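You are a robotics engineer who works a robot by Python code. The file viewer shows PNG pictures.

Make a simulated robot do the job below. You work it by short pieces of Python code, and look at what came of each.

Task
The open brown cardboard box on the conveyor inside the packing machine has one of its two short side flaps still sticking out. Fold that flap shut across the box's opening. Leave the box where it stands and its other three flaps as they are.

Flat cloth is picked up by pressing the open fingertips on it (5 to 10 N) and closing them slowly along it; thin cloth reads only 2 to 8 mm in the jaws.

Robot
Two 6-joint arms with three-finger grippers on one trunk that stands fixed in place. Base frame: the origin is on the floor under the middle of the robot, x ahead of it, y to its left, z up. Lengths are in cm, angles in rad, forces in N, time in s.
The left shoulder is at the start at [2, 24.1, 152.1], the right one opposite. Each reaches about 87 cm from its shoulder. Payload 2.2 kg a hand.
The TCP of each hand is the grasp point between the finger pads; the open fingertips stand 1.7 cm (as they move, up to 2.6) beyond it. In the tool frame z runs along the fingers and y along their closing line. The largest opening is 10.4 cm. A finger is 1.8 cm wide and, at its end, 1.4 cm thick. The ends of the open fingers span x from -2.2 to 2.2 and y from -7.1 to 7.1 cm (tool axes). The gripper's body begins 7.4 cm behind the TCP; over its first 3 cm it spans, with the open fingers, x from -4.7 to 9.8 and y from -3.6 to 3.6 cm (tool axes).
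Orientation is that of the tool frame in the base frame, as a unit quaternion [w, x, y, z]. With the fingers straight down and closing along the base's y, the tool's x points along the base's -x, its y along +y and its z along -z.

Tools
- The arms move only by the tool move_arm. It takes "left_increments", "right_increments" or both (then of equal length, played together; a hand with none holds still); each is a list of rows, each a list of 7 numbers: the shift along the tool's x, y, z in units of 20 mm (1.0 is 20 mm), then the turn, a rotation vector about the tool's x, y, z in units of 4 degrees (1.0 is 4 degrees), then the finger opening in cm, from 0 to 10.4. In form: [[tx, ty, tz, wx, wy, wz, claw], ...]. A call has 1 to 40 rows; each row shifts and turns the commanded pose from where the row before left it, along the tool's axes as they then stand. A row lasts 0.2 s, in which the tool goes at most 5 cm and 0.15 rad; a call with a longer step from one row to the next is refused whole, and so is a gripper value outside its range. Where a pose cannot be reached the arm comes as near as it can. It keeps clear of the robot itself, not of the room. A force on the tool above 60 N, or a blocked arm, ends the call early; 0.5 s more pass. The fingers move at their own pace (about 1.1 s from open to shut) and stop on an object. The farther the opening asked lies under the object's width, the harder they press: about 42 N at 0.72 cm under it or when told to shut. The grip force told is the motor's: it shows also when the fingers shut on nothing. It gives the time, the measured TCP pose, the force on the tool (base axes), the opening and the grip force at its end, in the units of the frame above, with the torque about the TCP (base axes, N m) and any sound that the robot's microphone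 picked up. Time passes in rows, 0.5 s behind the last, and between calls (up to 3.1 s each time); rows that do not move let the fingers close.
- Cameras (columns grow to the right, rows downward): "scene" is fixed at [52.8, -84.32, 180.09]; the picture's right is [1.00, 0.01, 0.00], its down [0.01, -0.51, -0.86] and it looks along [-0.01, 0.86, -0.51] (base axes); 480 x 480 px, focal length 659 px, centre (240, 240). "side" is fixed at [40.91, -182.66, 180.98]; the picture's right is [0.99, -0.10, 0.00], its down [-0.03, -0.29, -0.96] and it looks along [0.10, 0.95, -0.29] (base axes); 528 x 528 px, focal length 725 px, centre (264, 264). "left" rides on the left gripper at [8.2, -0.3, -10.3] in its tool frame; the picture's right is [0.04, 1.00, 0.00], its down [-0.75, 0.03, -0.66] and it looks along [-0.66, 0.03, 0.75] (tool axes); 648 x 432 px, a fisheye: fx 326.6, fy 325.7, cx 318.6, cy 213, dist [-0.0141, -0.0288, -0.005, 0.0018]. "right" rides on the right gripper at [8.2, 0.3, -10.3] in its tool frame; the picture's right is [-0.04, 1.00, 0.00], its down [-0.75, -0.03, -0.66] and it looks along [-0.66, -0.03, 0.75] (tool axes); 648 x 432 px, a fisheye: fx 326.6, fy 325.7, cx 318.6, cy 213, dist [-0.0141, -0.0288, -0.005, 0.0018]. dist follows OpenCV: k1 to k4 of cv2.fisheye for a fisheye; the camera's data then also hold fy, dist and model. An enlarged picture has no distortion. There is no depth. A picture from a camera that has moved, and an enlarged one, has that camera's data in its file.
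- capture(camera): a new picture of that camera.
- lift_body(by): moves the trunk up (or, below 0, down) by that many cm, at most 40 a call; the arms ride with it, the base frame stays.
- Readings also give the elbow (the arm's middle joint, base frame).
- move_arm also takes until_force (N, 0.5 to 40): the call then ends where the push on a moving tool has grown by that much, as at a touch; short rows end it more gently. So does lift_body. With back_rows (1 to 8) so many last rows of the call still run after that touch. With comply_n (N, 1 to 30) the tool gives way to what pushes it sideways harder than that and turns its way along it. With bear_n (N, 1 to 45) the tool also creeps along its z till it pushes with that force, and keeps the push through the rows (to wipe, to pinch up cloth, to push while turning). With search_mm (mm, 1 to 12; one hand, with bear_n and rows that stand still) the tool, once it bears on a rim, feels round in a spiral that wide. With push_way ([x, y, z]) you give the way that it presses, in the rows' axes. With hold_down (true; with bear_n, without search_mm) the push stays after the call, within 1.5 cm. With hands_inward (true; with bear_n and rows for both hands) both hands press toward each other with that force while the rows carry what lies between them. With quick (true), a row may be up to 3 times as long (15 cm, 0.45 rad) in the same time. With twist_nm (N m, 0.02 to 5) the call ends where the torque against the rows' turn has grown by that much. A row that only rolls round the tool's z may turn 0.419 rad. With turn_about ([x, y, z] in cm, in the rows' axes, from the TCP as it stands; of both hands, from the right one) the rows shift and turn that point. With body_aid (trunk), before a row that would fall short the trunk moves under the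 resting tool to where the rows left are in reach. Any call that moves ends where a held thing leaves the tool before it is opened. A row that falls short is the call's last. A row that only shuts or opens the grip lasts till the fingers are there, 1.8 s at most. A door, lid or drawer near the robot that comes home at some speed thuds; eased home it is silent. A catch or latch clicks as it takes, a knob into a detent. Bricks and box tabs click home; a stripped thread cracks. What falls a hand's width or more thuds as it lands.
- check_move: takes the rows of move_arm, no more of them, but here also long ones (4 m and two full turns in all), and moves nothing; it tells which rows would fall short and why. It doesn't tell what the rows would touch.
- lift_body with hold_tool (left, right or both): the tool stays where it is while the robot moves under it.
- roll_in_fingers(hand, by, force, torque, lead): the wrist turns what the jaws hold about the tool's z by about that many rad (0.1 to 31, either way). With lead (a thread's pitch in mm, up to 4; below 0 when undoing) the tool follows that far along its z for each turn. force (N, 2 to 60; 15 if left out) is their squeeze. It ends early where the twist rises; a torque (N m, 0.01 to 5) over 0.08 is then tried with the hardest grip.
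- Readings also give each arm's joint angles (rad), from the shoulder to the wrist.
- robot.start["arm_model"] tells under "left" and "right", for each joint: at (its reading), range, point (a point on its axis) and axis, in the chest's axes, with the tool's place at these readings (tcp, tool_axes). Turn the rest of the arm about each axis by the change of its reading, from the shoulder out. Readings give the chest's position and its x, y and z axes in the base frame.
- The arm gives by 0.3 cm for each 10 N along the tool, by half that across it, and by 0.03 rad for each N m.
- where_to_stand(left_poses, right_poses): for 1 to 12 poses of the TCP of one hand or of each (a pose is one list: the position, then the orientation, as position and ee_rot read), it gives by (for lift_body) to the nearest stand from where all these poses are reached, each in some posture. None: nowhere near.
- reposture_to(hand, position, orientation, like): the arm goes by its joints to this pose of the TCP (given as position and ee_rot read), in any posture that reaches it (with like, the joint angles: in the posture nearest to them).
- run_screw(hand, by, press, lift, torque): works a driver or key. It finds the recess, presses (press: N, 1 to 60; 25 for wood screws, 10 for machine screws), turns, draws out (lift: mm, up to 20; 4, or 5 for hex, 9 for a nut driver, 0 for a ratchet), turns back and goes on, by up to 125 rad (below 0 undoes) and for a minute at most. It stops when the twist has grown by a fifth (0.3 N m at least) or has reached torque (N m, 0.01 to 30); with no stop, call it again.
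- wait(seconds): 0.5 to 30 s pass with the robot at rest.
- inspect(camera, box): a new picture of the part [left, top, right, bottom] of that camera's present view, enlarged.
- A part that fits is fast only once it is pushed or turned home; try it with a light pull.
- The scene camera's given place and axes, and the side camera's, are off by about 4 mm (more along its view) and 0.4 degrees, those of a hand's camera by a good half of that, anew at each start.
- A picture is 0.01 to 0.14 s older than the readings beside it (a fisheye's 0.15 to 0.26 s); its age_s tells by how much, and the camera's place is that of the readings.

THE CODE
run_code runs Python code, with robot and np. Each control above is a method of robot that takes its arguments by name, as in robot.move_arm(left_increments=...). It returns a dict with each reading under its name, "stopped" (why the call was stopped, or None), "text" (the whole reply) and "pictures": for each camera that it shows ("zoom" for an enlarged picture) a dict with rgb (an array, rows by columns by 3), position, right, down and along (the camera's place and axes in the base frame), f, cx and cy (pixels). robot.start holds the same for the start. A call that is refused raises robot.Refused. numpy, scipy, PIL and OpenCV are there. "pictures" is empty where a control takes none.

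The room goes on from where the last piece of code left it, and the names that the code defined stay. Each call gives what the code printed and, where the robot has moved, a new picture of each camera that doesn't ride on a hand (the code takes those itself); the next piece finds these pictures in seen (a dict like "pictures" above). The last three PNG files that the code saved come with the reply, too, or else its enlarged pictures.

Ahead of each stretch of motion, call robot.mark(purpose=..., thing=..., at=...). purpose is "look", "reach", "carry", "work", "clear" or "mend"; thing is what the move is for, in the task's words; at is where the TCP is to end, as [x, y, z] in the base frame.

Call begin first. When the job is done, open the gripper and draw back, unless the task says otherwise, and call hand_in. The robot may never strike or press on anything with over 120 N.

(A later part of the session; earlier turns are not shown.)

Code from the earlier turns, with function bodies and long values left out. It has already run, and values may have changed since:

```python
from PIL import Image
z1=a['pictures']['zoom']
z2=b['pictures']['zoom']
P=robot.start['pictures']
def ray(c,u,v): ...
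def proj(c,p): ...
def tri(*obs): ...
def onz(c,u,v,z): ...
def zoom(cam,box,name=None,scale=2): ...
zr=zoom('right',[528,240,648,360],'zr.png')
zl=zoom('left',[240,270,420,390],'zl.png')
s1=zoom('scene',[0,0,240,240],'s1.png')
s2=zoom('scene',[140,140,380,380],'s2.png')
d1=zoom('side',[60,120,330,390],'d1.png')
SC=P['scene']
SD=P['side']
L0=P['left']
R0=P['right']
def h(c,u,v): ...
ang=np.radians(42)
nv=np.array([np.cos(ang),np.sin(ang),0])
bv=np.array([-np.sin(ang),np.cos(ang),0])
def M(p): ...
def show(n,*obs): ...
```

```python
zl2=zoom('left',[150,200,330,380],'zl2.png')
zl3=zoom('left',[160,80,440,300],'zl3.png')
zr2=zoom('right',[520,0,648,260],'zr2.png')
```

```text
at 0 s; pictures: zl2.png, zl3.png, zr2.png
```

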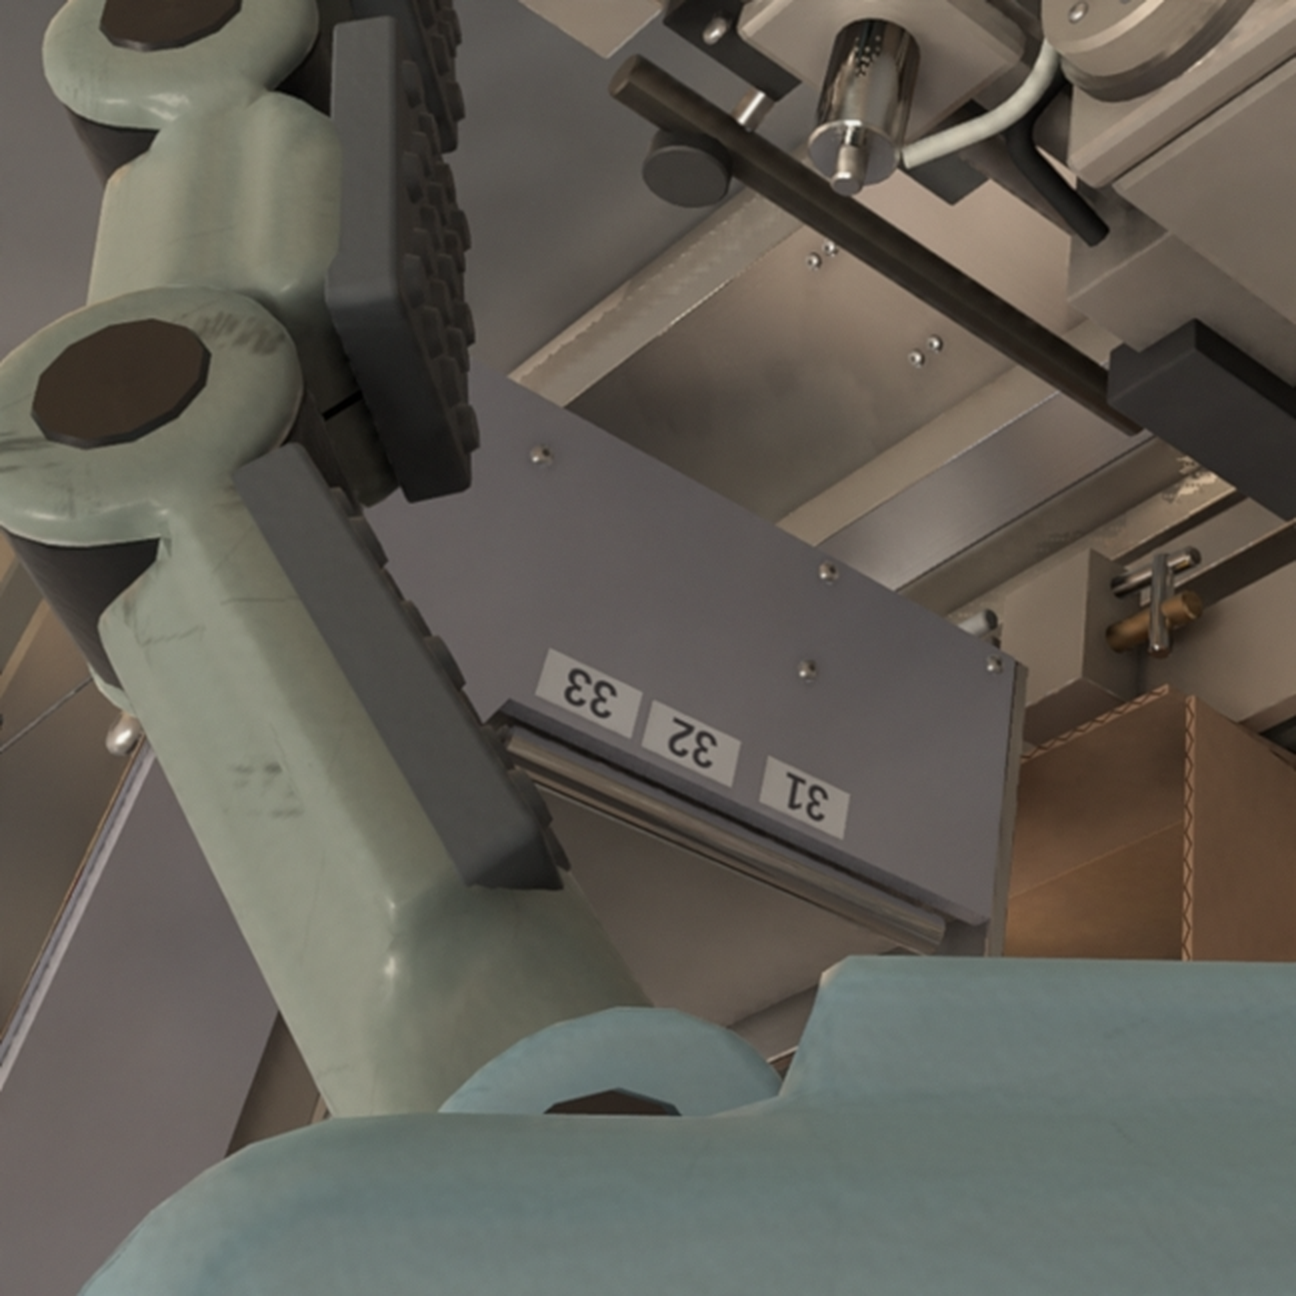

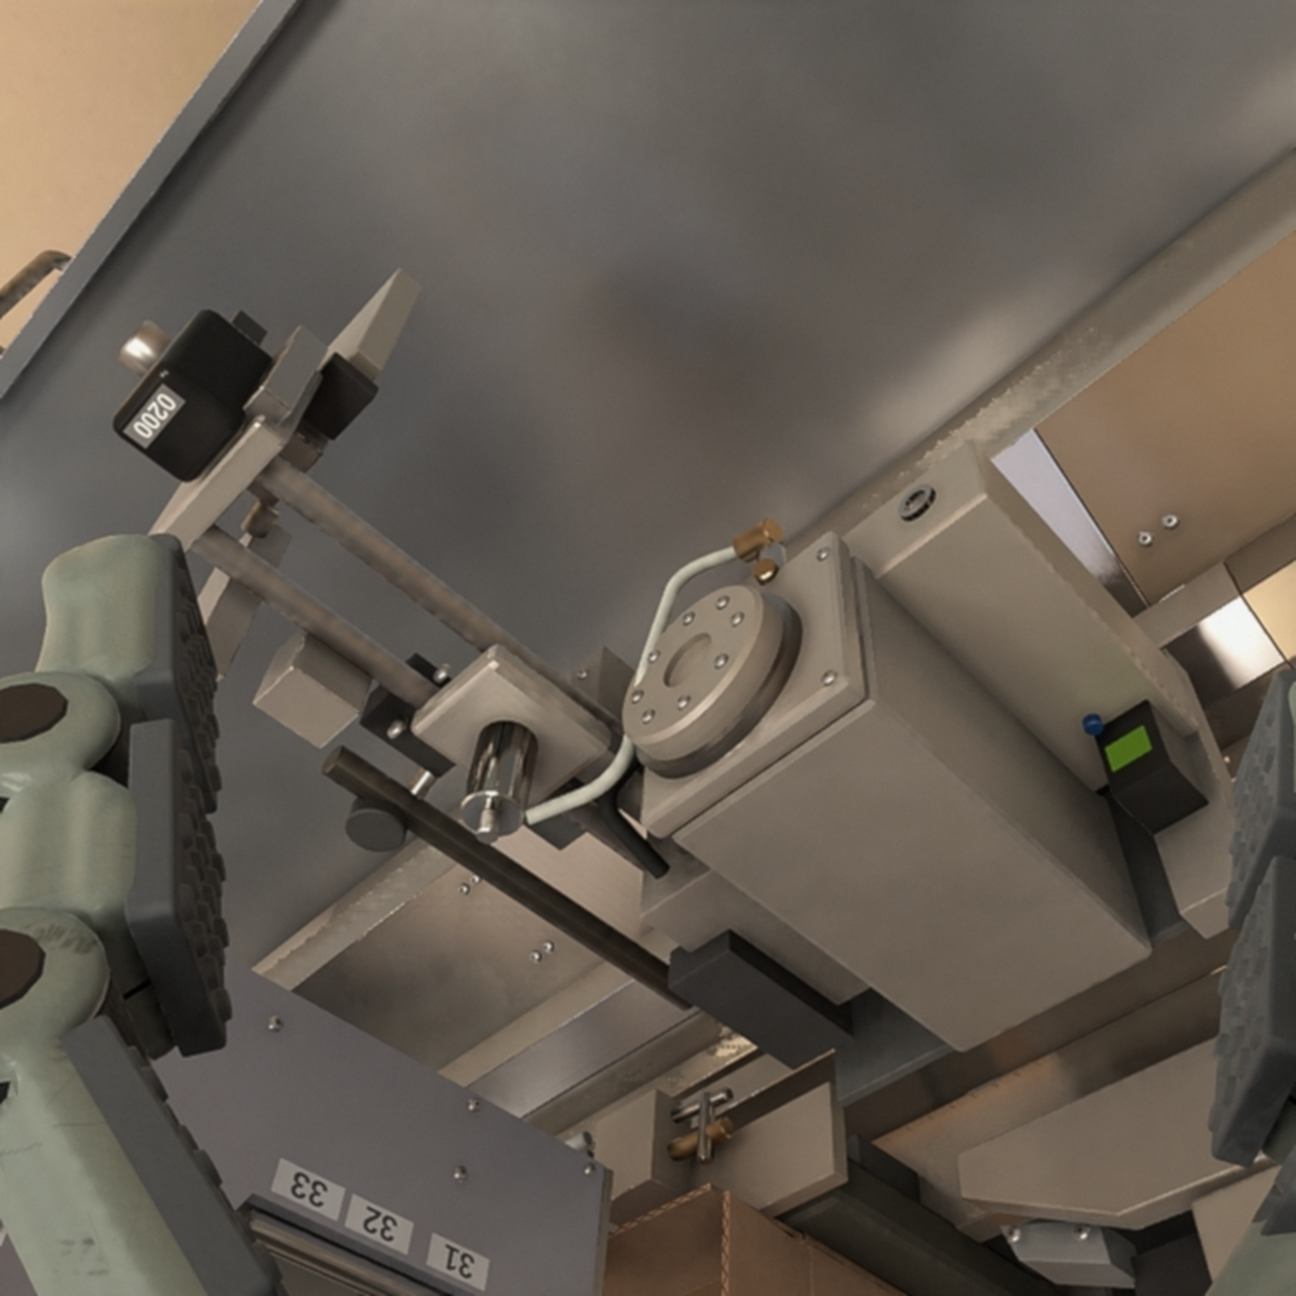

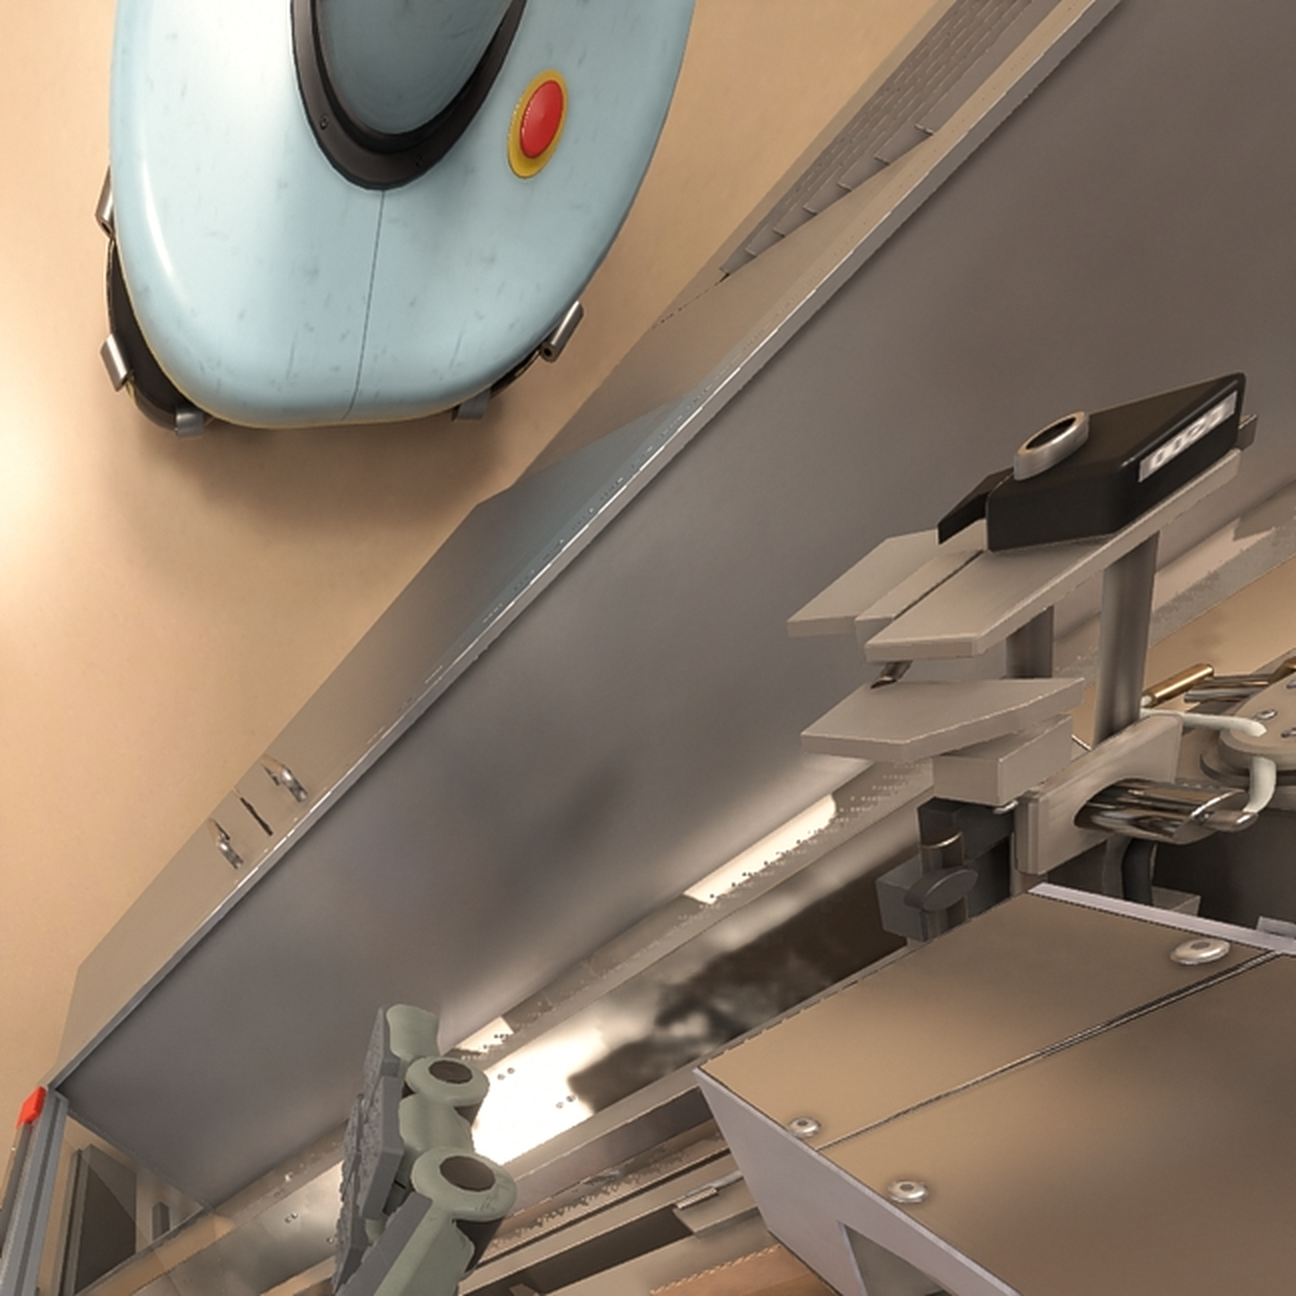

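```python
from scipy.optimize import least_squares
from scipy.spatial.transform import Rotation as Rot
for c in (z1,s1,s2,SC): c['g']='scene'
for c in (z2,d1,SD): c['g']='side'
for c in (zl,zl2,zl3,L0): c['g']='left'
for c in (zr,zr2,R0): c['g']='right'
OBS=[]
def add(names,*obs):
    OBS.append((names,obs))
def free(n,*obs): add((n+'_a',n+'_b',n+'_z'),*obs)
add(('a_tip','b_near','z_toptip'),(z1,313,281),(z2,290,227),h(zr,684,280))
add(('a_tip','b_near','z_bottip'),(z1,290,419),(z2,285,374),h(zr,536,103))
add(('a_h','b_near','z_bot'),(z1,342,381),(z2,331,353),h(zr,560,141))
add(('a_h','b_near','z_top'),(z1,364,248),(z2,337,209))
add(('a_shut','b_shut','z_bot2'),(z1,273,344),(z2,269,331),h(zr,660,109))
add(('a_tip','b_far','z_toptip'),(z1,60,157),(z2,58,168))
add(('a_back','b_far','z_top'),(z1,256,53),(z2,238,99))
add(('a_back','b_near','z_top'),(z2,462,151),h(zr,742,374))
add(('a_tip','b_far','z_bottip'),h(zl,503,474))
add(('a_h','b_far','z_bot'),h(zl,655,552))
add(('a_h','b_far','z_top'),h(s2,813,351))
add(('col_a','col_bn','col_z0'),h(s2,609,936),h(d1,828,922),h(zr2,695,1069))
add(('col_a','col_bf','col_z0'),h(zr2,1043,884))
add(('p_a','col_bn','p_z'),h(s2,907,596),h(d1,1001,735),h(zr,812,158))
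add(('p_a','col_bf','col_z0b'),h(zl,351,450))
add(('p_a','col_bn','col_z0b'),h(s2,897,745),h(d1,999,838))
add(('notch_a','col_bn','notch_z'),h(s2,707,740),h(d1,882,799),h(zr,762,20))
free('screw_low',h(s2,598,748),h(d1,816,785),h(zr2,908,1190))
free('screw_low2',h(s2,597,829),h(d1,818,844),h(zr2,804,1126))
free('screw_tl',h(s2,411,51),h(d1,687,359))
free('screw_tr',h(s2,624,144),h(d1,813,387))
free('housing',h(s2,770,190),h(d1,892,336))
add(('housing_a','housing_bf','housing_z'),h(s1,775,528),h(d1,589,286))
free('labelTL',h(s1,738,322),h(d1,591,146))
free('labelBL',h(s1,739,388),h(d1,591,180))
free('greyscrew',h(s2,257,587),h(d1,573,811),h(zl3,829,678))
free('gauze',h(s1,699,508),h(d1,441,455))
free('pin',h(zl3,487,835),h(zr2,1250,821))
free('knob',h(zl3,376,828),h(zr2,945,888))
free('counter',h(zl3,163,374),h(zr2,1236,390))
def solve(OBS,verbose=True):
    names={}
    for ns,obs in OBS:
        p=M(tri(*obs)[0]) if len(obs)>1 else np.array([80,-20,95.])
        for n,v in zip(ns,p):
            names.setdefault(n,v)
    keys=list(names);groups=sorted({o[0]['g'] for _,obs in OBS for o in obs})
    rays=[[(o[0]['g'],)+ray(*o) for o in obs] for _,obs in OBS]
    def res(x):
        a=x[0];n_=np.array([np.cos(a),np.sin(a),0]);b_=np.array([-np.sin(a),np.cos(a),0])
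        val=dict(zip(keys,x[1:1+len(keys)]));cp=x[1+len(keys):].reshape(-1,6);r=[]
        G={g:(cp[i,:3],Rot.from_rotvec(cp[i,3:]).as_matrix()) for i,g in enumerate(groups)}
        for (ns,obs),rr in zip(OBS,rays):
            p=val[ns[0]]*n_+val[ns[1]]*b_+np.array([0,0,val[ns[2]]])
            for g,o,d in rr:
                t,R=G[g];q=p-o-t;d=R@d
                r+=list(np.cross(d,q)/0.2)
        for i,g in enumerate(groups):
            s=1 if g in('scene','side') else .6
            r+=list(cp[i,:3]/(0.4*s))+list(cp[i,3:]/np.radians(.35*s))
        return np.array(r)
    x0=np.r_[np.radians(42),[names[k] for k in keys],np.zeros(6*len(groups))]
    s=least_squares(res,x0,loss='soft_l1',f_scale=2)
    sd=np.sqrt(np.diag(np.linalg.pinv(s.jac.T@s.jac)))
    if verbose:
        print('cost',s.cost,'yaw',np.degrees(s.x[0]),np.degrees(sd[0]))
        for i,k in enumerate(keys): print(f'{k}={s.x[1+i]:.1f}±{sd[1+i]:.1f}',end='; ')
        print()
        for i,g in enumerate(groups):
            c=s.x[1+len(keys)+6*i:][:6];print(g,c[:3],np.degrees(c[3:]))
        r=res(s.x);i=0
        for ns,obs in OBS:
            e=[round(float(np.linalg.norm(r[i+3*j:i+3*j+3])*.2),2) for j in range(len(obs))];i+=3*len(obs)
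            if max(e)>.3: print(ns,e)
    return s.x[0],dict(zip(keys,s.x[1:])),{g:s.x[1+len(keys)+6*i:][:6] for i,g in enumerate(groups)}
yaw,V,CG=solve(OBS)
```

```text
cost 12.548165372365663 yaw 43.60611879914732 0.355212713424067
a_tip=75.7±0.4; b_near=-44.8±0.5; z_toptip=107.1±0.3; z_bottip=94.6±0.3; a_h=82.5±0.4; z_bot=94.5±0.3; z_top=107.1±0.3; a_shut=82.3±0.6; b_shut=-38.6±0.5; z_bot2=94.8±0.4; b_far=-21.0±0.5; a_back=102.1±0.5; col_a=50.3±0.5; col_bn=-36.6±0.4; col_z0=95.2±0.4; col_bf=-22.7±0.5; p_a=71.4±0.4; p_z=104.1±0.3; col_z0b=95.2±0.3; notch_a=56.5±0.5; notch_z=103.2±0.3; screw_low_a=49.6±0.6; screw_low_b=-36.0±0.4; screw_low_z=106.1±0.4; screw_low2_a=49.7±0.6; screw_low2_b=-36.1±0.4; screw_low2_z=101.6±0.4; screw_tl_a=48.8±1.2; screw_tl_b=-24.7±1.2; screw_tl_z=136.2±0.6; screw_tr_a=49.3±1.1; screw_tr_b=-36.1±1.0; screw_tr_z=135.8±0.6; housing_a=37.6±1.0; housing_b=-52.4±0.7; housing_z=143.5±0.4; housing_bf=-26.2±1.0; labelTL_a=29.7±1.3; labelTL_b=-34.5±1.4; labelTL_z=154.6±0.5; labelBL_a=29.7±1.2; labelBL_b=-34.4±1.3; labelBL_z=152.5±0.5; greyscrew_a=59.3±0.4; greyscrew_b=-0.8±0.4; greyscrew_z=92.1±0.4; gauze_a=91.2±1.9; gauze_b=49.5±2.3; gauze_z=108.2±1.0; pin_a=56.3±0.3; pin_b=-13.8±0.4; pin_z=92.7±0.3; knob_a=55.4±0.4; knob_b=-20.6±0.4; knob_z=88.2±0.4; counter_a=39.6±0.3; counter_b=-11.1±0.4; counter_z=87.0±0.4; 
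left [-0.04 -0.1  -0.06] [-0.01  0.04 -0.09]
right [0.03 0.13 0.21] [0.11 0.01 0.06]
scene [ 0.17  0.21 -0.45] [-0.46  0.07 -0.07]
side [-0.13 -0.29  0.01] [0.07 0.16 0.09]
('p_a', 'col_bn', 'col_z0b') [0.37, 0.16]
at 0 s; pictures: none, as the robot has not moved
```

```python
ang=yaw
nv=np.array([np.cos(ang),np.sin(ang),0]);bv=np.array([-np.sin(ang),np.cos(ang),0])
def B(a,b,z): return a*nv+b*bv+np.array([0,0,z])
s3=zoom('scene',[0,90,240,330],'s3.png');s3['g']='scene'
d2=zoom('side',[20,190,230,400],'d2.png');d2['g']='side'
zl4=zoom('left',[420,0,648,432],'zl4.png');zl4['g']='left'
```

```text
at 0 s; pictures: s3.png, d2.png, zl4.png
```

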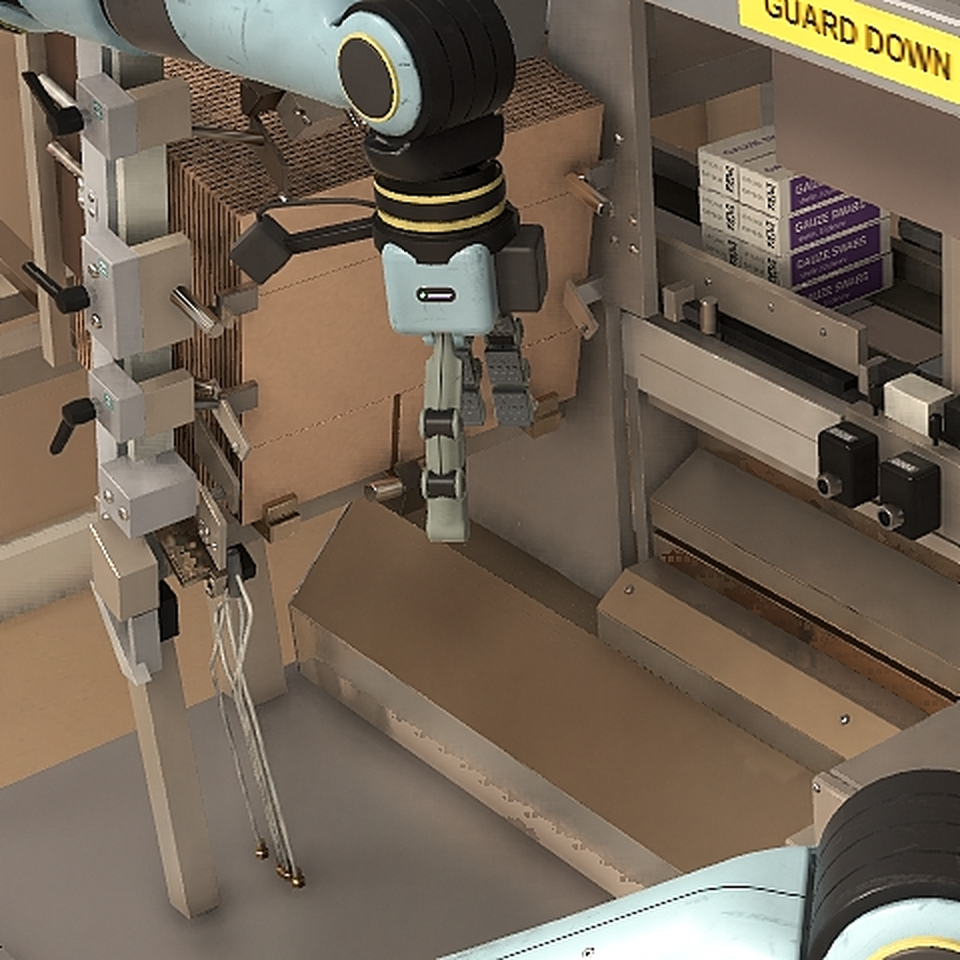

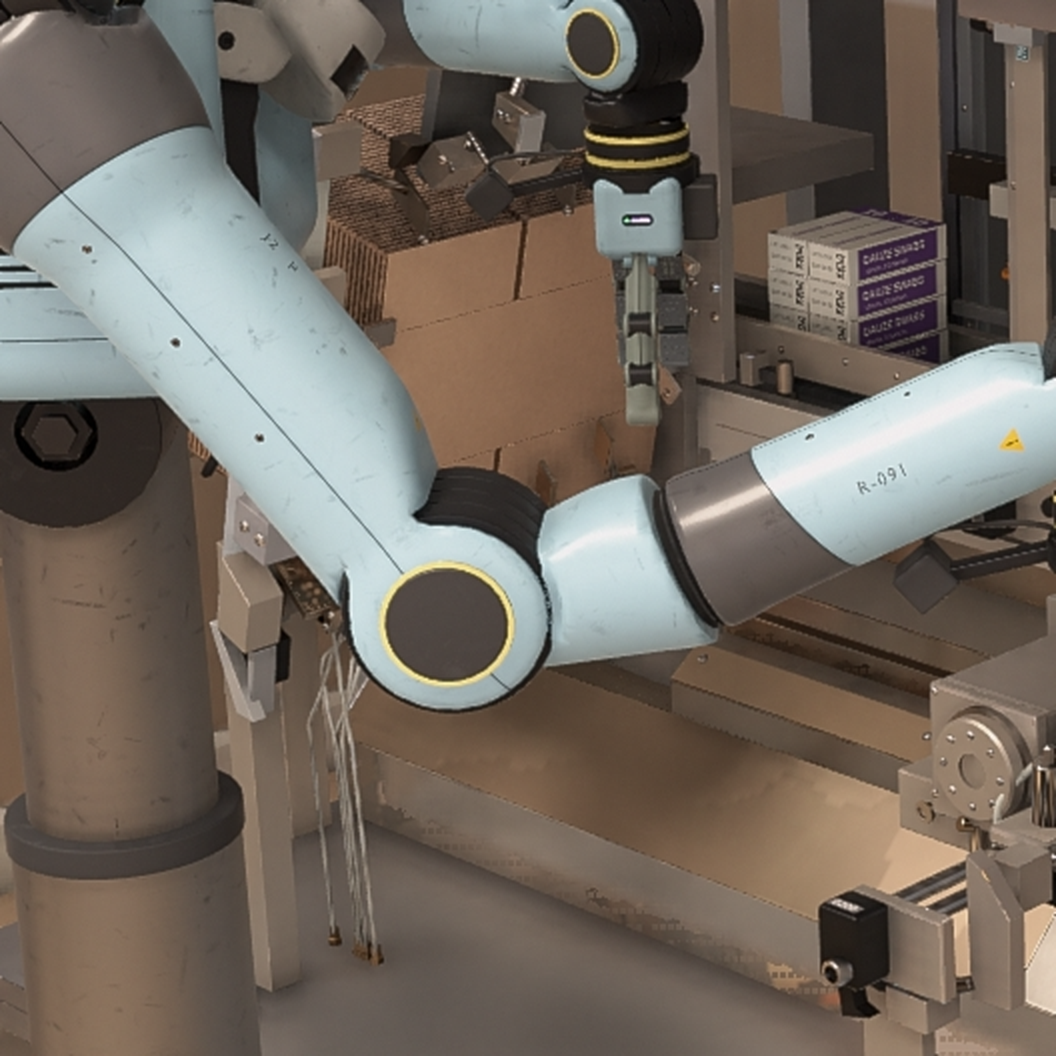

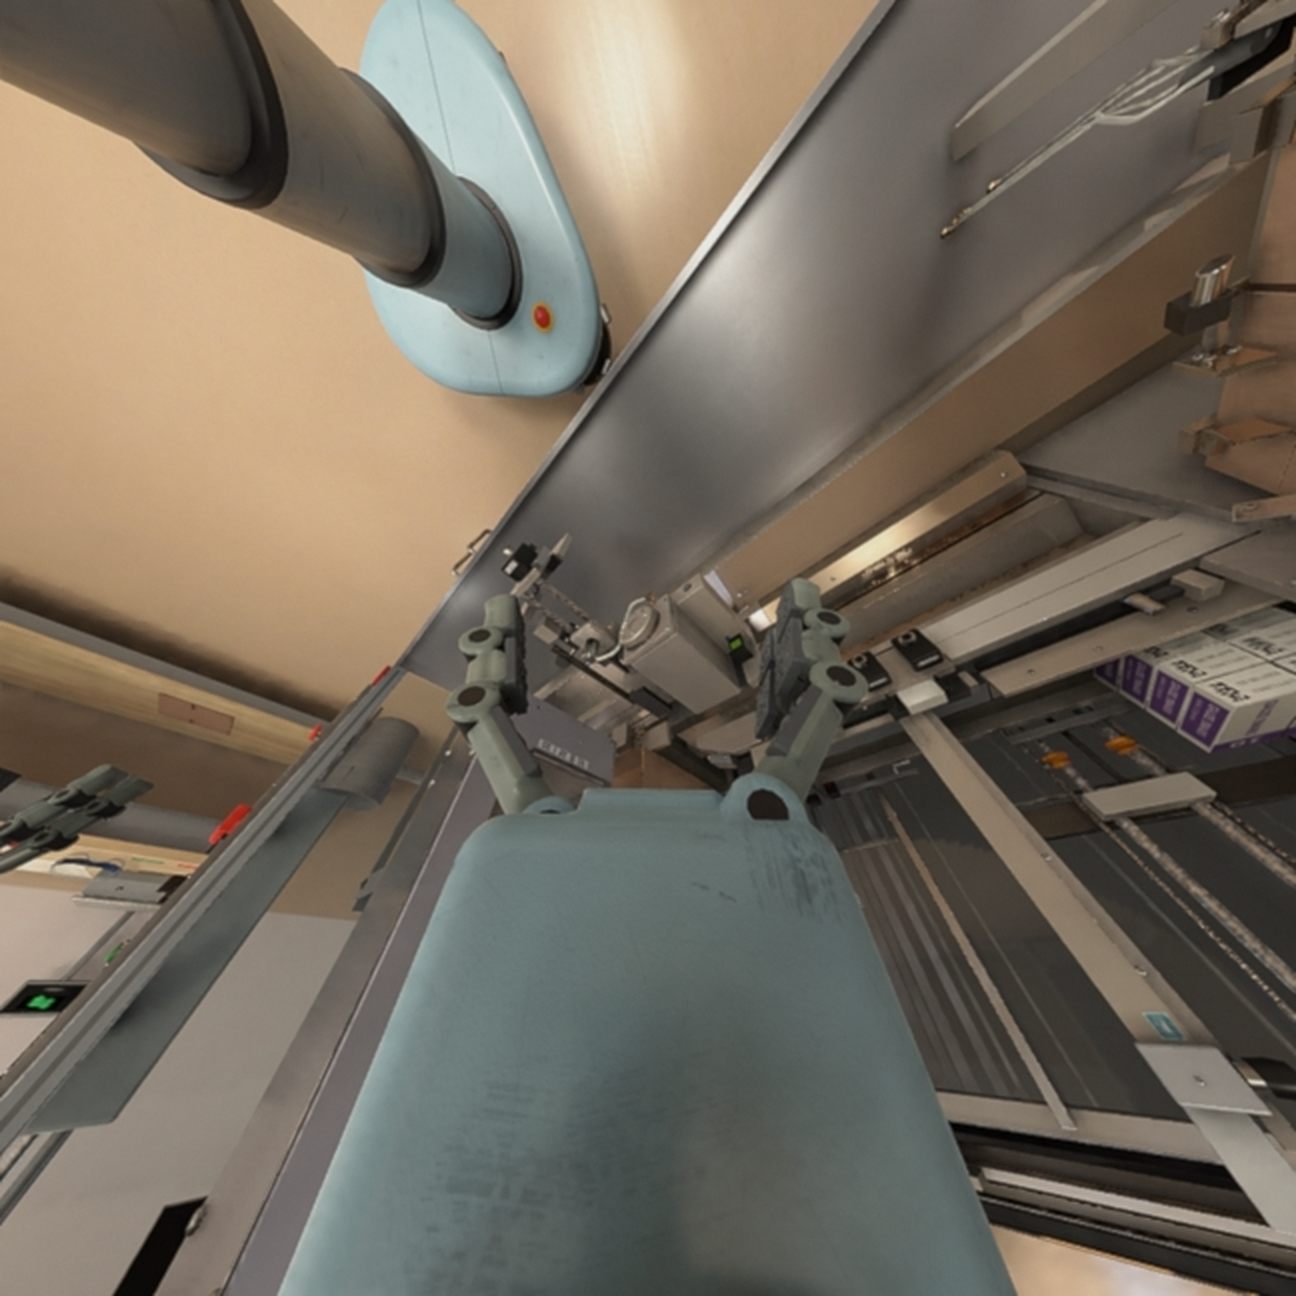

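```python
free('postfoot',h(s3,218,906),h(d2,301,981),h(zl4,955,162))
free('brass',h(s3,298,882),h(d2,377,958),h(zl4,945,234))
free('postblock',h(s3,121,581),h(d2,248,607))
free('postscrew',h(s3,122,513),h(d2,258,540))
free('posttopblock',h(s3,190,80),h(d2,360,124))
free('stackcorner',h(s3,240,217),h(d2,388,252))
free('railscrew',h(s3,629,589),h(d2,703,658),h(zl4,1003,474))
free('railscrew2',h(s3,844,719),h(d2,927,737),h(L0,988,294))
free('gauzeNear',h(d2,845,251),h(zl4,1210,752))
free('counterA',h(s3,827,486),h(L0,1094,406))
free('counterB',h(s3,888,518),h(L0,1030,446))
yaw,V,CG=solve(OBS)
ang=yaw
nv=np.array([np.cos(ang),np.sin(ang),0]);bv=np.array([-np.sin(ang),np.cos(ang),0])
print('elbow',M(np.array(robot.start['left_elbow'])),'Ltcp',M(np.array(robot.start['left_position'])),'Rtcp',M(np.array(robot.start['right_position'])))
for n,(c,u,v),z in [('grey far R',h(zl3,962,1050),93.3),('grey far L',h(zl3,1150,953),93.3),('grey near L',h(zl3,868,697),93.3),('grey near R',h(zl3,660,838),93.3),('table edge',h(zl3,140,240),V['postfoot_z']),('table edge',h(zl3,290,20),V['postfoot_z'])]:
    print(n,M(onz(c,u,v,z)))
```

```text
cost 29.944368988771952 yaw 43.6556365370784 0.35014222184668264
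a_tip=75.7±0.4; b_near=-44.9±0.5; z_toptip=107.1±0.3; z_bottip=94.6±0.3; a_h=82.5±0.4; z_bot=94.4±0.3; z_top=107.1±0.3; a_shut=82.3±0.6; b_shut=-38.7±0.5; z_bot2=94.8±0.4; b_far=-21.0±0.5; a_back=102.1±0.4; col_a=50.2±0.4; col_bn=-36.7±0.4; col_z0=95.2±0.3; col_bf=-22.7±0.5; p_a=71.4±0.4; p_z=104.1±0.3; col_z0b=95.2±0.3; notch_a=56.5±0.4; notch_z=103.2±0.3; screw_low_a=49.6±0.5; screw_low_b=-36.0±0.4; screw_low_z=106.1±0.4; screw_low2_a=49.6±0.5; screw_low2_b=-36.2±0.4; screw_low2_z=101.6±0.4; screw_tl_a=48.6±1.1; screw_tl_b=-24.9±1.1; screw_tl_z=136.3±0.5; screw_tr_a=49.2±1.1; screw_tr_b=-36.1±1.0; screw_tr_z=135.8±0.5; housing_a=37.6±0.9; housing_b=-52.4±0.7; housing_z=143.5±0.4; housing_bf=-26.2±1.0; labelTL_a=29.6±1.2; labelTL_b=-34.6±1.3; labelTL_z=154.6±0.4; labelBL_a=29.6±1.1; labelBL_b=-34.5±1.2; labelBL_z=152.5±0.4; greyscrew_a=59.3±0.3; greyscrew_b=-0.9±0.4; greyscrew_z=92.1±0.3; gauze_a=90.5±1.4; gauze_b=48.6±1.8; gauze_z=108.5±0.8; pin_a=56.3±0.3; pin_b=-13.9±0.4; pin_z=92.7±0.3; knob_a=55.4±0.3; knob_b=-20.6±0.4; knob_z=88.2±0.3; counter_a=39.5±0.3; counter_b=-11.2±0.4; counter_z=87.1±0.3; postfoot_a=47.9±0.5; postfoot_b=57.1±0.6; postfoot_z=56.9±0.5; brass_a=53.4±0.5; brass_b=54.8±0.6; brass_z=57.5±0.5; postblock_a=42.7±0.7; postblock_b=51.8±1.2; postblock_z=89.9±0.7; postscrew_a=43.5±0.7; postscrew_b=51.1±1.2; postscrew_z=95.0±0.7; posttopblock_a=49.4±0.9; posttopblock_b=43.6±1.5; posttopblock_z=125.2±0.6; stackcorner_a=51.8±0.9; stackcorner_b=44.8±1.4; stackcorner_z=115.5±0.6; railscrew_a=79.5±0.6; railscrew_b=45.9±0.8; railscrew_z=76.6±0.5; railscrew2_a=80.2±0.5; railscrew2_b=21.7±0.6; railscrew2_z=76.2±0.4; gauzeNear_a=84.1±0.8; gauzeNear_b=32.8±0.8; gauzeNear_z=112.5±0.5; counterA_a=80.7±0.5; counterA_b=23.4±0.6; counterA_z=94.1±0.4; counterB_a=80.6±0.5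; counterB_b=17.1±0.6; counterB_z=94.1±0.4; 
left [-0.01 -0.11 -0.02] [-0.08  0.12 -0.04]
right [0.03 0.13 0.2 ] [0.11 0.01 0.08]
scene [ 0.13  0.29 -0.42] [-0.52  0.   -0.04]
side [-0.2  -0.35 -0.09] [0.1  0.14 0.08]
('p_a', 'col_bn', 'col_z0b') [0.38, 0.17]
('gauzeNear_a', 'gauzeNear_b', 'gauzeNear_z') [1.35, 0.62]
elbow [ 38.28  39.89 137.24] Ltcp [ 44.49   8.97 115.32] Rtcp [ 20.62 -53.02 111.57]
grey far R [76.99 -8.17 93.3 ]
grey far L [76.76  0.61 93.3 ]
grey near L [60.09  0.19 93.3 ]
grey near R [60.22 -9.02 93.3 ]
table edge [ 35.73 -25.3   56.89]
table edge [ 34.83 -11.06  56.89]
at 0 s; pictures: none, as the robot has not moved
```

```python
AM=robot.start['arm_model']['left']
q0=np.array(AM['at']);PT=np.array(AM['point']);AX=np.array(AM['axis']);RG=np.array(AM['range'])
CH0=np.array(robot.start['chest position'])
def fk(q,dz=0):
    R=np.eye(3);t=np.zeros(3);pts=[]
    for i in range(7):
        pts.append(R@PT[i]+t)
        if i==2: continue
        Ri=Rot.from_rotvec(AX[i]/np.linalg.norm(AX[i])*(q[i]-q0[i])).as_matrix()
        t=R@(PT[i]-Ri@PT[i])+t;R=R@Ri
    off=CH0+[0,0,dz]
    return R@np.array(AM['tcp'])+t+off,R@np.array(AM['tool_axes']).T,np.array(pts)+off
IDX=[0,1,3,4,5,6]
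def ik(p,R,dz,seed):
    def f(x):
        q=np.zeros(7);q[IDX]=x;pp,RR,_=fk(q,dz)
        return np.r_[pp-p,20*Rot.from_matrix(RR@R.T).as_rotvec()]
    s=least_squares(f,np.clip(seed[IDX],RG[IDX,0]+1e-3,RG[IDX,1]-1e-3),bounds=(RG[IDX,0],RG[IDX,1]))
    q=np.zeros(7);q[IDX]=s.x;return q,np.linalg.norm(s.fun)
def ori(yw,pitch,roll):
    yw,pitch,roll=np.radians([yw,pitch,roll])
    z=np.array([np.cos(yw)*np.cos(pitch),np.sin(yw)*np.cos(pitch),-np.sin(pitch)])
    y=np.array([-np.sin(yw),np.cos(yw),0]);x=np.cross(y,z)
    return np.c_[x,y,z]@Rot.from_rotvec([0,0,roll]).as_matrix()
rng=np.random.default_rng(0)
for dz in (-25,-30,-35,-40):
  for tipM,yw in (((76,-15,100),-5),((83,-26.5,100),-3)):
    R=ori(yw,12,180);p=B(*tipM)-2.5*R[:,2];sols=[]
    for k in range(12):
        q,e=ik(p,R,dz,rng.uniform(RG[:,0],RG[:,1]))
        if e<.05 and not any(np.allclose(q,s,atol=.05) for s in sols): sols.append(q)
    print(dz,tipM,p)
    for q in sols: print('    ',q,'elbow M',M(fk(q,dz)[2][3]))
```

```text
-25 (76, -15, 100) [ 62.9   41.83 100.52]
     [ 0.21  0.58  0.    1.62 -2.43  0.46 -0.13] elbow M [37.45 23.52 99.57]
-25 (83, -26.5, 100) [ 75.9   38.25 100.52]
     [ 0.63  0.3   0.    1.09 -2.43  0.42 -0.47] elbow M [ 40.9    8.32 102.46]
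     [ 0.63  0.3   0.    1.09  0.71 -0.42  2.67] elbow M [ 40.9    8.32 102.46]
-30 (76, -15, 100) [ 62.9   41.83 100.52]
     [-1.05  2.51  0.    1.71 -0.67 -0.95 -0.06] elbow M [ 50.66  13.2  133.16]
     [ 0.25  0.63  0.    1.71 -2.48  0.57  0.  ] elbow M [39.17 24.14 96.04]
-30 (83, -26.5, 100) [ 75.9   38.25 100.52]
     [ 0.66  0.32  0.    1.2  -2.55  0.54 -0.32] elbow M [41.72  8.41 98.21]
     [ 0.66  0.32  0.    1.2   0.59 -0.54  2.82] elbow M [41.72  8.41 98.21]
-35 (76, -15, 100) [ 62.9   41.83 100.52]
     [ 0.31  0.69  0.    1.78 -2.49  0.68  0.09] elbow M [41.04 24.3  92.73]
     [-0.9   2.46  0.    1.78 -0.67 -0.84 -0.12] elbow M [ 49.52  16.23 131.36]
-35 (83, -26.5, 100) [ 75.9   38.25 100.52]
     [ 0.71  0.33  0.    1.28  0.53 -0.66  2.91] elbow M [42.8   8.09 94.43]
     [ 0.71  0.33  0.    1.28 -2.61  0.66 -0.23] elbow M [42.8   8.09 94.43]
-40 (76, -15, 100) [ 62.9   41.83 100.52]
     [-0.74  2.42  0.    1.82  2.49  0.72  2.97] elbow M [ 48.06  19.05 128.97]
     [ 0.39  0.73  0.    1.82 -2.48  0.79  0.13] elbow M [42.95 23.91 89.53]
     [-0.74  2.42  0.    1.82 -0.65 -0.72 -0.17] elbow M [ 48.06  19.05 128.96]
-40 (83, -26.5, 100) [ 75.9   38.25 100.52]
     [ 0.77  0.34  0.    1.33  0.5  -0.76  2.96] elbow M [44.02  7.43 91.1 ]
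     [ 0.77  0.34  0.    1.33 -2.65  0.76 -0.18] elbow M [44.02  7.43 91.1 ]
at 0 s; pictures: none, as the robot has not moved
```

```python
DZ=-23
def qR(q): return Rot.from_quat([q[1],q[2],q[3],q[0]]).as_matrix()
def rows_from(p,R,poses,claws):
    rows=[]
    for (p2,R2),c in zip(poses,claws):
        rows.append([float(v) for v in np.r_[R.T@(p2-p)/2,np.degrees(Rot.from_matrix(R.T@R2).as_rotvec())/4,c]]);p,R=p2,R2
    return rows
seed=np.array([.3,.5,0,1.6,.7,-.5,2.7])
for tipM,yw in (((66,-10,102),3),((68,-11,102),0),((70,-13,101),0),((75,-16.5,100),-3),((77.5,-20,100),-6),((78.5,-25,100),-8),((82,-27.5,100),-5),((83.5,-27.5,100),-4)):
    R=ori(yw,14,180);p=B(*tipM)-2.5*R[:,2];q,e=ik(p,R,DZ,seed);pts=fk(q,DZ)[2]
    print(tipM,p,q,round(e,2),'elbow',M(pts[3]),'wrist',M(pts[5]))
R1=ori(0,14,180);p1=B(68,-11,102)-2.5*R1[:,2];q1,e=ik(p1,R1,DZ,seed)
for s in np.linspace(0,1,11):
    q=q0+(q1-q0)*s;p,R,pts=fk(q)
    print(round(s,1),'tcp',p,'tipM',M(p+2.5*R[:,2]),'camM',M(p+R@[8.2,0,-10.3]),'wristM',M(pts[5]),'elbowM',M(pts[3]))
```

```text
(66, -10, 102) [ 52.23  38.2  102.6 ] [-0.13  0.73  0.    1.84  0.87 -0.21  3.  ] 6.29 elbow [ 33.78  32.85 103.4 ] wrist [ 54.07   8.32 103.53]
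(68, -11, 102) [ 54.37  38.98 102.6 ] [-0.06  0.72  0.    1.81  0.86 -0.29  3.  ] 4.71 elbow [ 34.87  31.38 103.17] wrist [ 55.65   7.33 104.86]
(70, -13, 101) [ 57.19  38.92 101.6 ] [ 0.04  0.62  0.    1.75  0.76 -0.37  3.  ] 3.64 elbow [ 34.82  27.75 101.32] wrist [ 56.59   4.78 104.67]
(75, -16.5, 100) [ 63.23  39.96 100.6 ] [ 0.22  0.5   0.    1.6   0.64 -0.48  3.  ] 0.65 elbow [ 36.36  21.55 100.39] wrist [ 59.77   0.58 105.44]
(77.5, -20, 100) [ 67.47  39.28 100.6 ] [ 0.35  0.43  0.    1.45  0.74 -0.51  2.82] 0.0 elbow [ 37.91  17.06 100.93] wrist [ 62.59  -2.46 105.74]
(78.5, -25, 100) [ 71.65  36.44 100.6 ] [ 0.49  0.33  0.    1.28  0.78 -0.51  2.66] 0.0 elbow [ 38.83  11.86 101.9 ] wrist [ 64.22  -6.95 105.74]
(82, -27.5, 100) [ 75.89  36.92 100.6 ] [ 0.63  0.28  0.    1.06  0.76 -0.44  2.6 ] 0.0 elbow [ 40.6    7.81 104.35] wrist [ 66.79 -10.23 105.74]
(83.5, -27.5, 100) [ 76.98  37.91 100.6 ] [ 0.68  0.28  0.    0.98  0.79 -0.41  2.55] 0.0 elbow [ 41.44   7.06 105.41] wrist [ 67.99 -10.49 105.74]
0.0 tcp [ 26.08  37.23 115.46] tipM [ 44.57   8.93 112.96] camM [ 38.63  14.6  125.75] wristM [ 44.54   8.93 136.68] elbowM [ 37.9   40.06 137.21]
0.1 tcp [ 29.7   36.32 115.  ] tipM [ 46.63   5.42 112.53] camM [ 38.97  10.96 124.42] wristM [ 45.93   8.88 135.98] elbowM [ 37.51  39.58 135.97]
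0.2 tcp [ 33.35  35.68 114.96] tipM [ 48.93   2.08 112.57] camM [ 40.01   7.07 123.82] wristM [ 47.27   8.83 135.25] elbowM [ 37.13  39.   134.74]
0.3 tcp [ 36.96  35.31 115.31] tipM [ 51.41  -1.   113.06] camM [ 41.76   3.26 124.  ] wristM [ 48.56   8.78 134.48] elbowM [ 36.77  38.33 133.54]
0.4 tcp [ 40.45  35.22 116.01] tipM [ 54.02  -3.76 113.93] camM [ 44.15  -0.11 124.9 ] wristM [ 49.79   8.71 133.66] elbowM [ 36.44  37.58 132.36]
0.5 tcp [ 43.75  35.41 117.  ] tipM [ 56.7   -6.14 115.14] camM [ 47.03  -2.77 126.38] wristM [ 50.95   8.62 132.8 ] elbowM [ 36.13  36.74 131.21]
0.6 tcp [ 46.8   35.86 118.23] tipM [ 59.39  -8.11 116.62] camM [ 50.23  -4.54 128.22] wristM [ 52.04   8.48 131.89] elbowM [ 35.84  35.82 130.11]
0.7 tcp [ 49.55  36.54 119.64] tipM [ 62.02  -9.67 118.3 ] camM [ 53.55  -5.33 130.16] wristM [ 53.06   8.3  130.94] elbowM [ 35.57  34.82 129.05]
0.8 tcp [ 51.97  37.42 121.16] tipM [ 64.54 -10.79 120.12] camM [ 56.82  -5.17 131.94] wristM [ 54.01   8.05 129.95] elbowM [ 35.32  33.75 128.03]
0.9 tcp [ 54.03  38.45 122.74] tipM [ 66.9  -11.51 122.01] camM [ 59.86  -4.2  133.33] wristM [ 54.87   7.73 128.92] elbowM [ 35.09  32.6  127.07]
1.0 tcp [ 55.72  39.59 124.33] tipM [ 69.06 -11.84 123.91] camM [ 62.58  -2.64 134.13] wristM [ 55.65   7.33 127.86] elbowM [ 34.87  31.38 126.17]
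at 0 s; pictures: none, as the robot has not moved
```

```python
R1=ori(0,14,-160);p1=B(70,-12.5,101)-2.5*R1[:,2];q1,e=ik(p1,R1,DZ,seed);print(q1,e)
N=22
ss=np.linspace(0,1,N+1)[1:]
poses=[fk(q0+(q1-q0)*s)[:2] for s in ss]
claws=[max(0,10.4*(1-s/0.6)) for s in ss]
pS=np.array(robot.start['left_position']);RS=qR(robot.start['left_ee_rot'])
rows=rows_from(pS,RS,poses,claws)
print(max(np.radians(4*np.linalg.norm(r[3:6])) for r in rows))
ck=robot.check_move(left_increments=rows);print(ck['text'])
```

```text
[ 0.02  0.6   0.    1.85  0.4  -0.52  3.  ] 1.2854576100283162
0.14802779897868762
every row is in reach
at 0 s; pictures: scene, side
```

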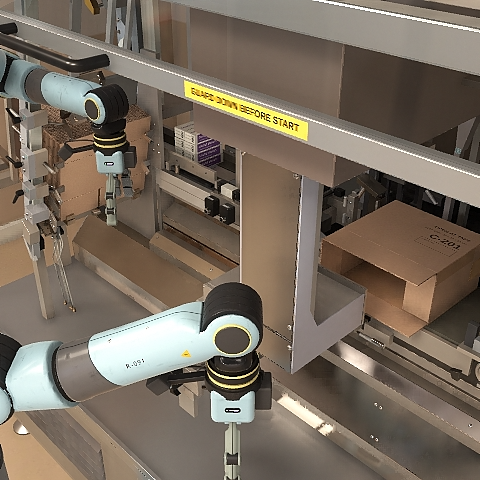

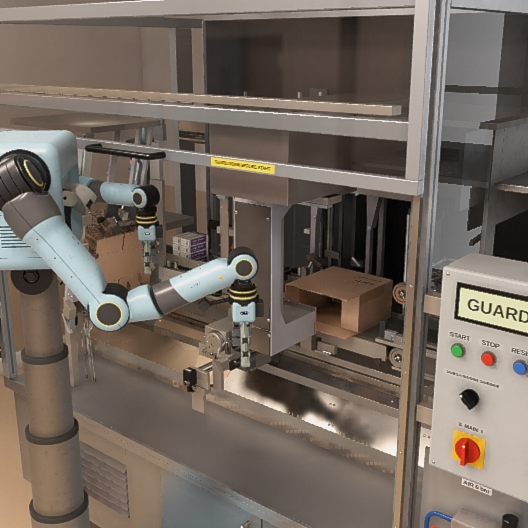

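```python
R1=ori(2,14,-140);p1=B(70,-12.5,102)-2.5*R1[:,2];q1,e=ik(p1,R1,DZ,seed);print(q1,e)
assert e<.05 and q1[6]<2.9
N=21
ss=np.linspace(0,1,N+1)[1:]
poses=[fk(q0+(q1-q0)*s)[:2] for s in ss]
claws=[max(0,10.4*(1-s/0.6)) for s in ss]
rows=rows_from(pS,RS,poses,claws)
print(max(np.radians(4*np.linalg.norm(r[3:6])) for r in rows))
robot.mark(purpose='reach',thing='the short side flap that sticks out',at=[float(v) for v in poses[-1][0]])
r=robot.move_arm(left_increments=rows[:14]);print(r['text'])
print('planned',poses[13][0])
def cap(name,g):
    c=robot.capture(camera='left')['pictures']['left'];c['g']=g
    Image.fromarray(c['rgb']).resize((1296,864),Image.LANCZOS).save(name);return c
L1=cap('L1.png','left')
w1=zoom('left',[120,0,520,200],'w1.png');w1['g']='left'
```

```text
[ 0.02  0.58  0.    1.92  0.2  -0.6   2.84] 3.812019886588233e-11
0.14699417287263405
clock: 3.3
left_position: [49.67, 38.87, 120.48]
left_ee_rot: [-0.282, 0.675, -0.587, 0.347]
left_ft_force: [0.4, 0.4, -0.1]
left_ft_torque: [0.0, 0.0, -0.01]
left_width: 0.0
left_grasp_force: 33.3
left_joint angles: [-0.101, 0.773, 0.0, 2.065, 0.489, -0.942, 2.124]
left_elbow: [2.39, 48.11, 127.15]
right_position: [51.57, -24.12, 111.52]
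right_ee_rot: [0.0, 0.0, 1.0, 0.0]
right_ft_force: [0.9, 0.6, -0.4]
right_ft_torque: [0.06, 0.01, 0.0]
right_width: 10.36
right_grasp_force: 0.1
right_joint angles: [0.501, 0.0, 0.0, 1.468, 0.0, -1.969, 0.0]
right_elbow: [21.06, -24.0, 123.18]
left joints allow a turn about the tool's z of: [5.061, -0.873]
trunk travel left (down, up): [-71.3, 2.9]
chest position: [0.07, 0.06, 152.1]
chest axes: [[1.0, 0.0, -0.0006], [0.0, 1.0, -0.0001], [0.0006, 0.0001, 1.0]]
planned [ 49.64  38.89 120.2 ]
at 3 s; pictures: scene, side, L1.png, w1.png
```

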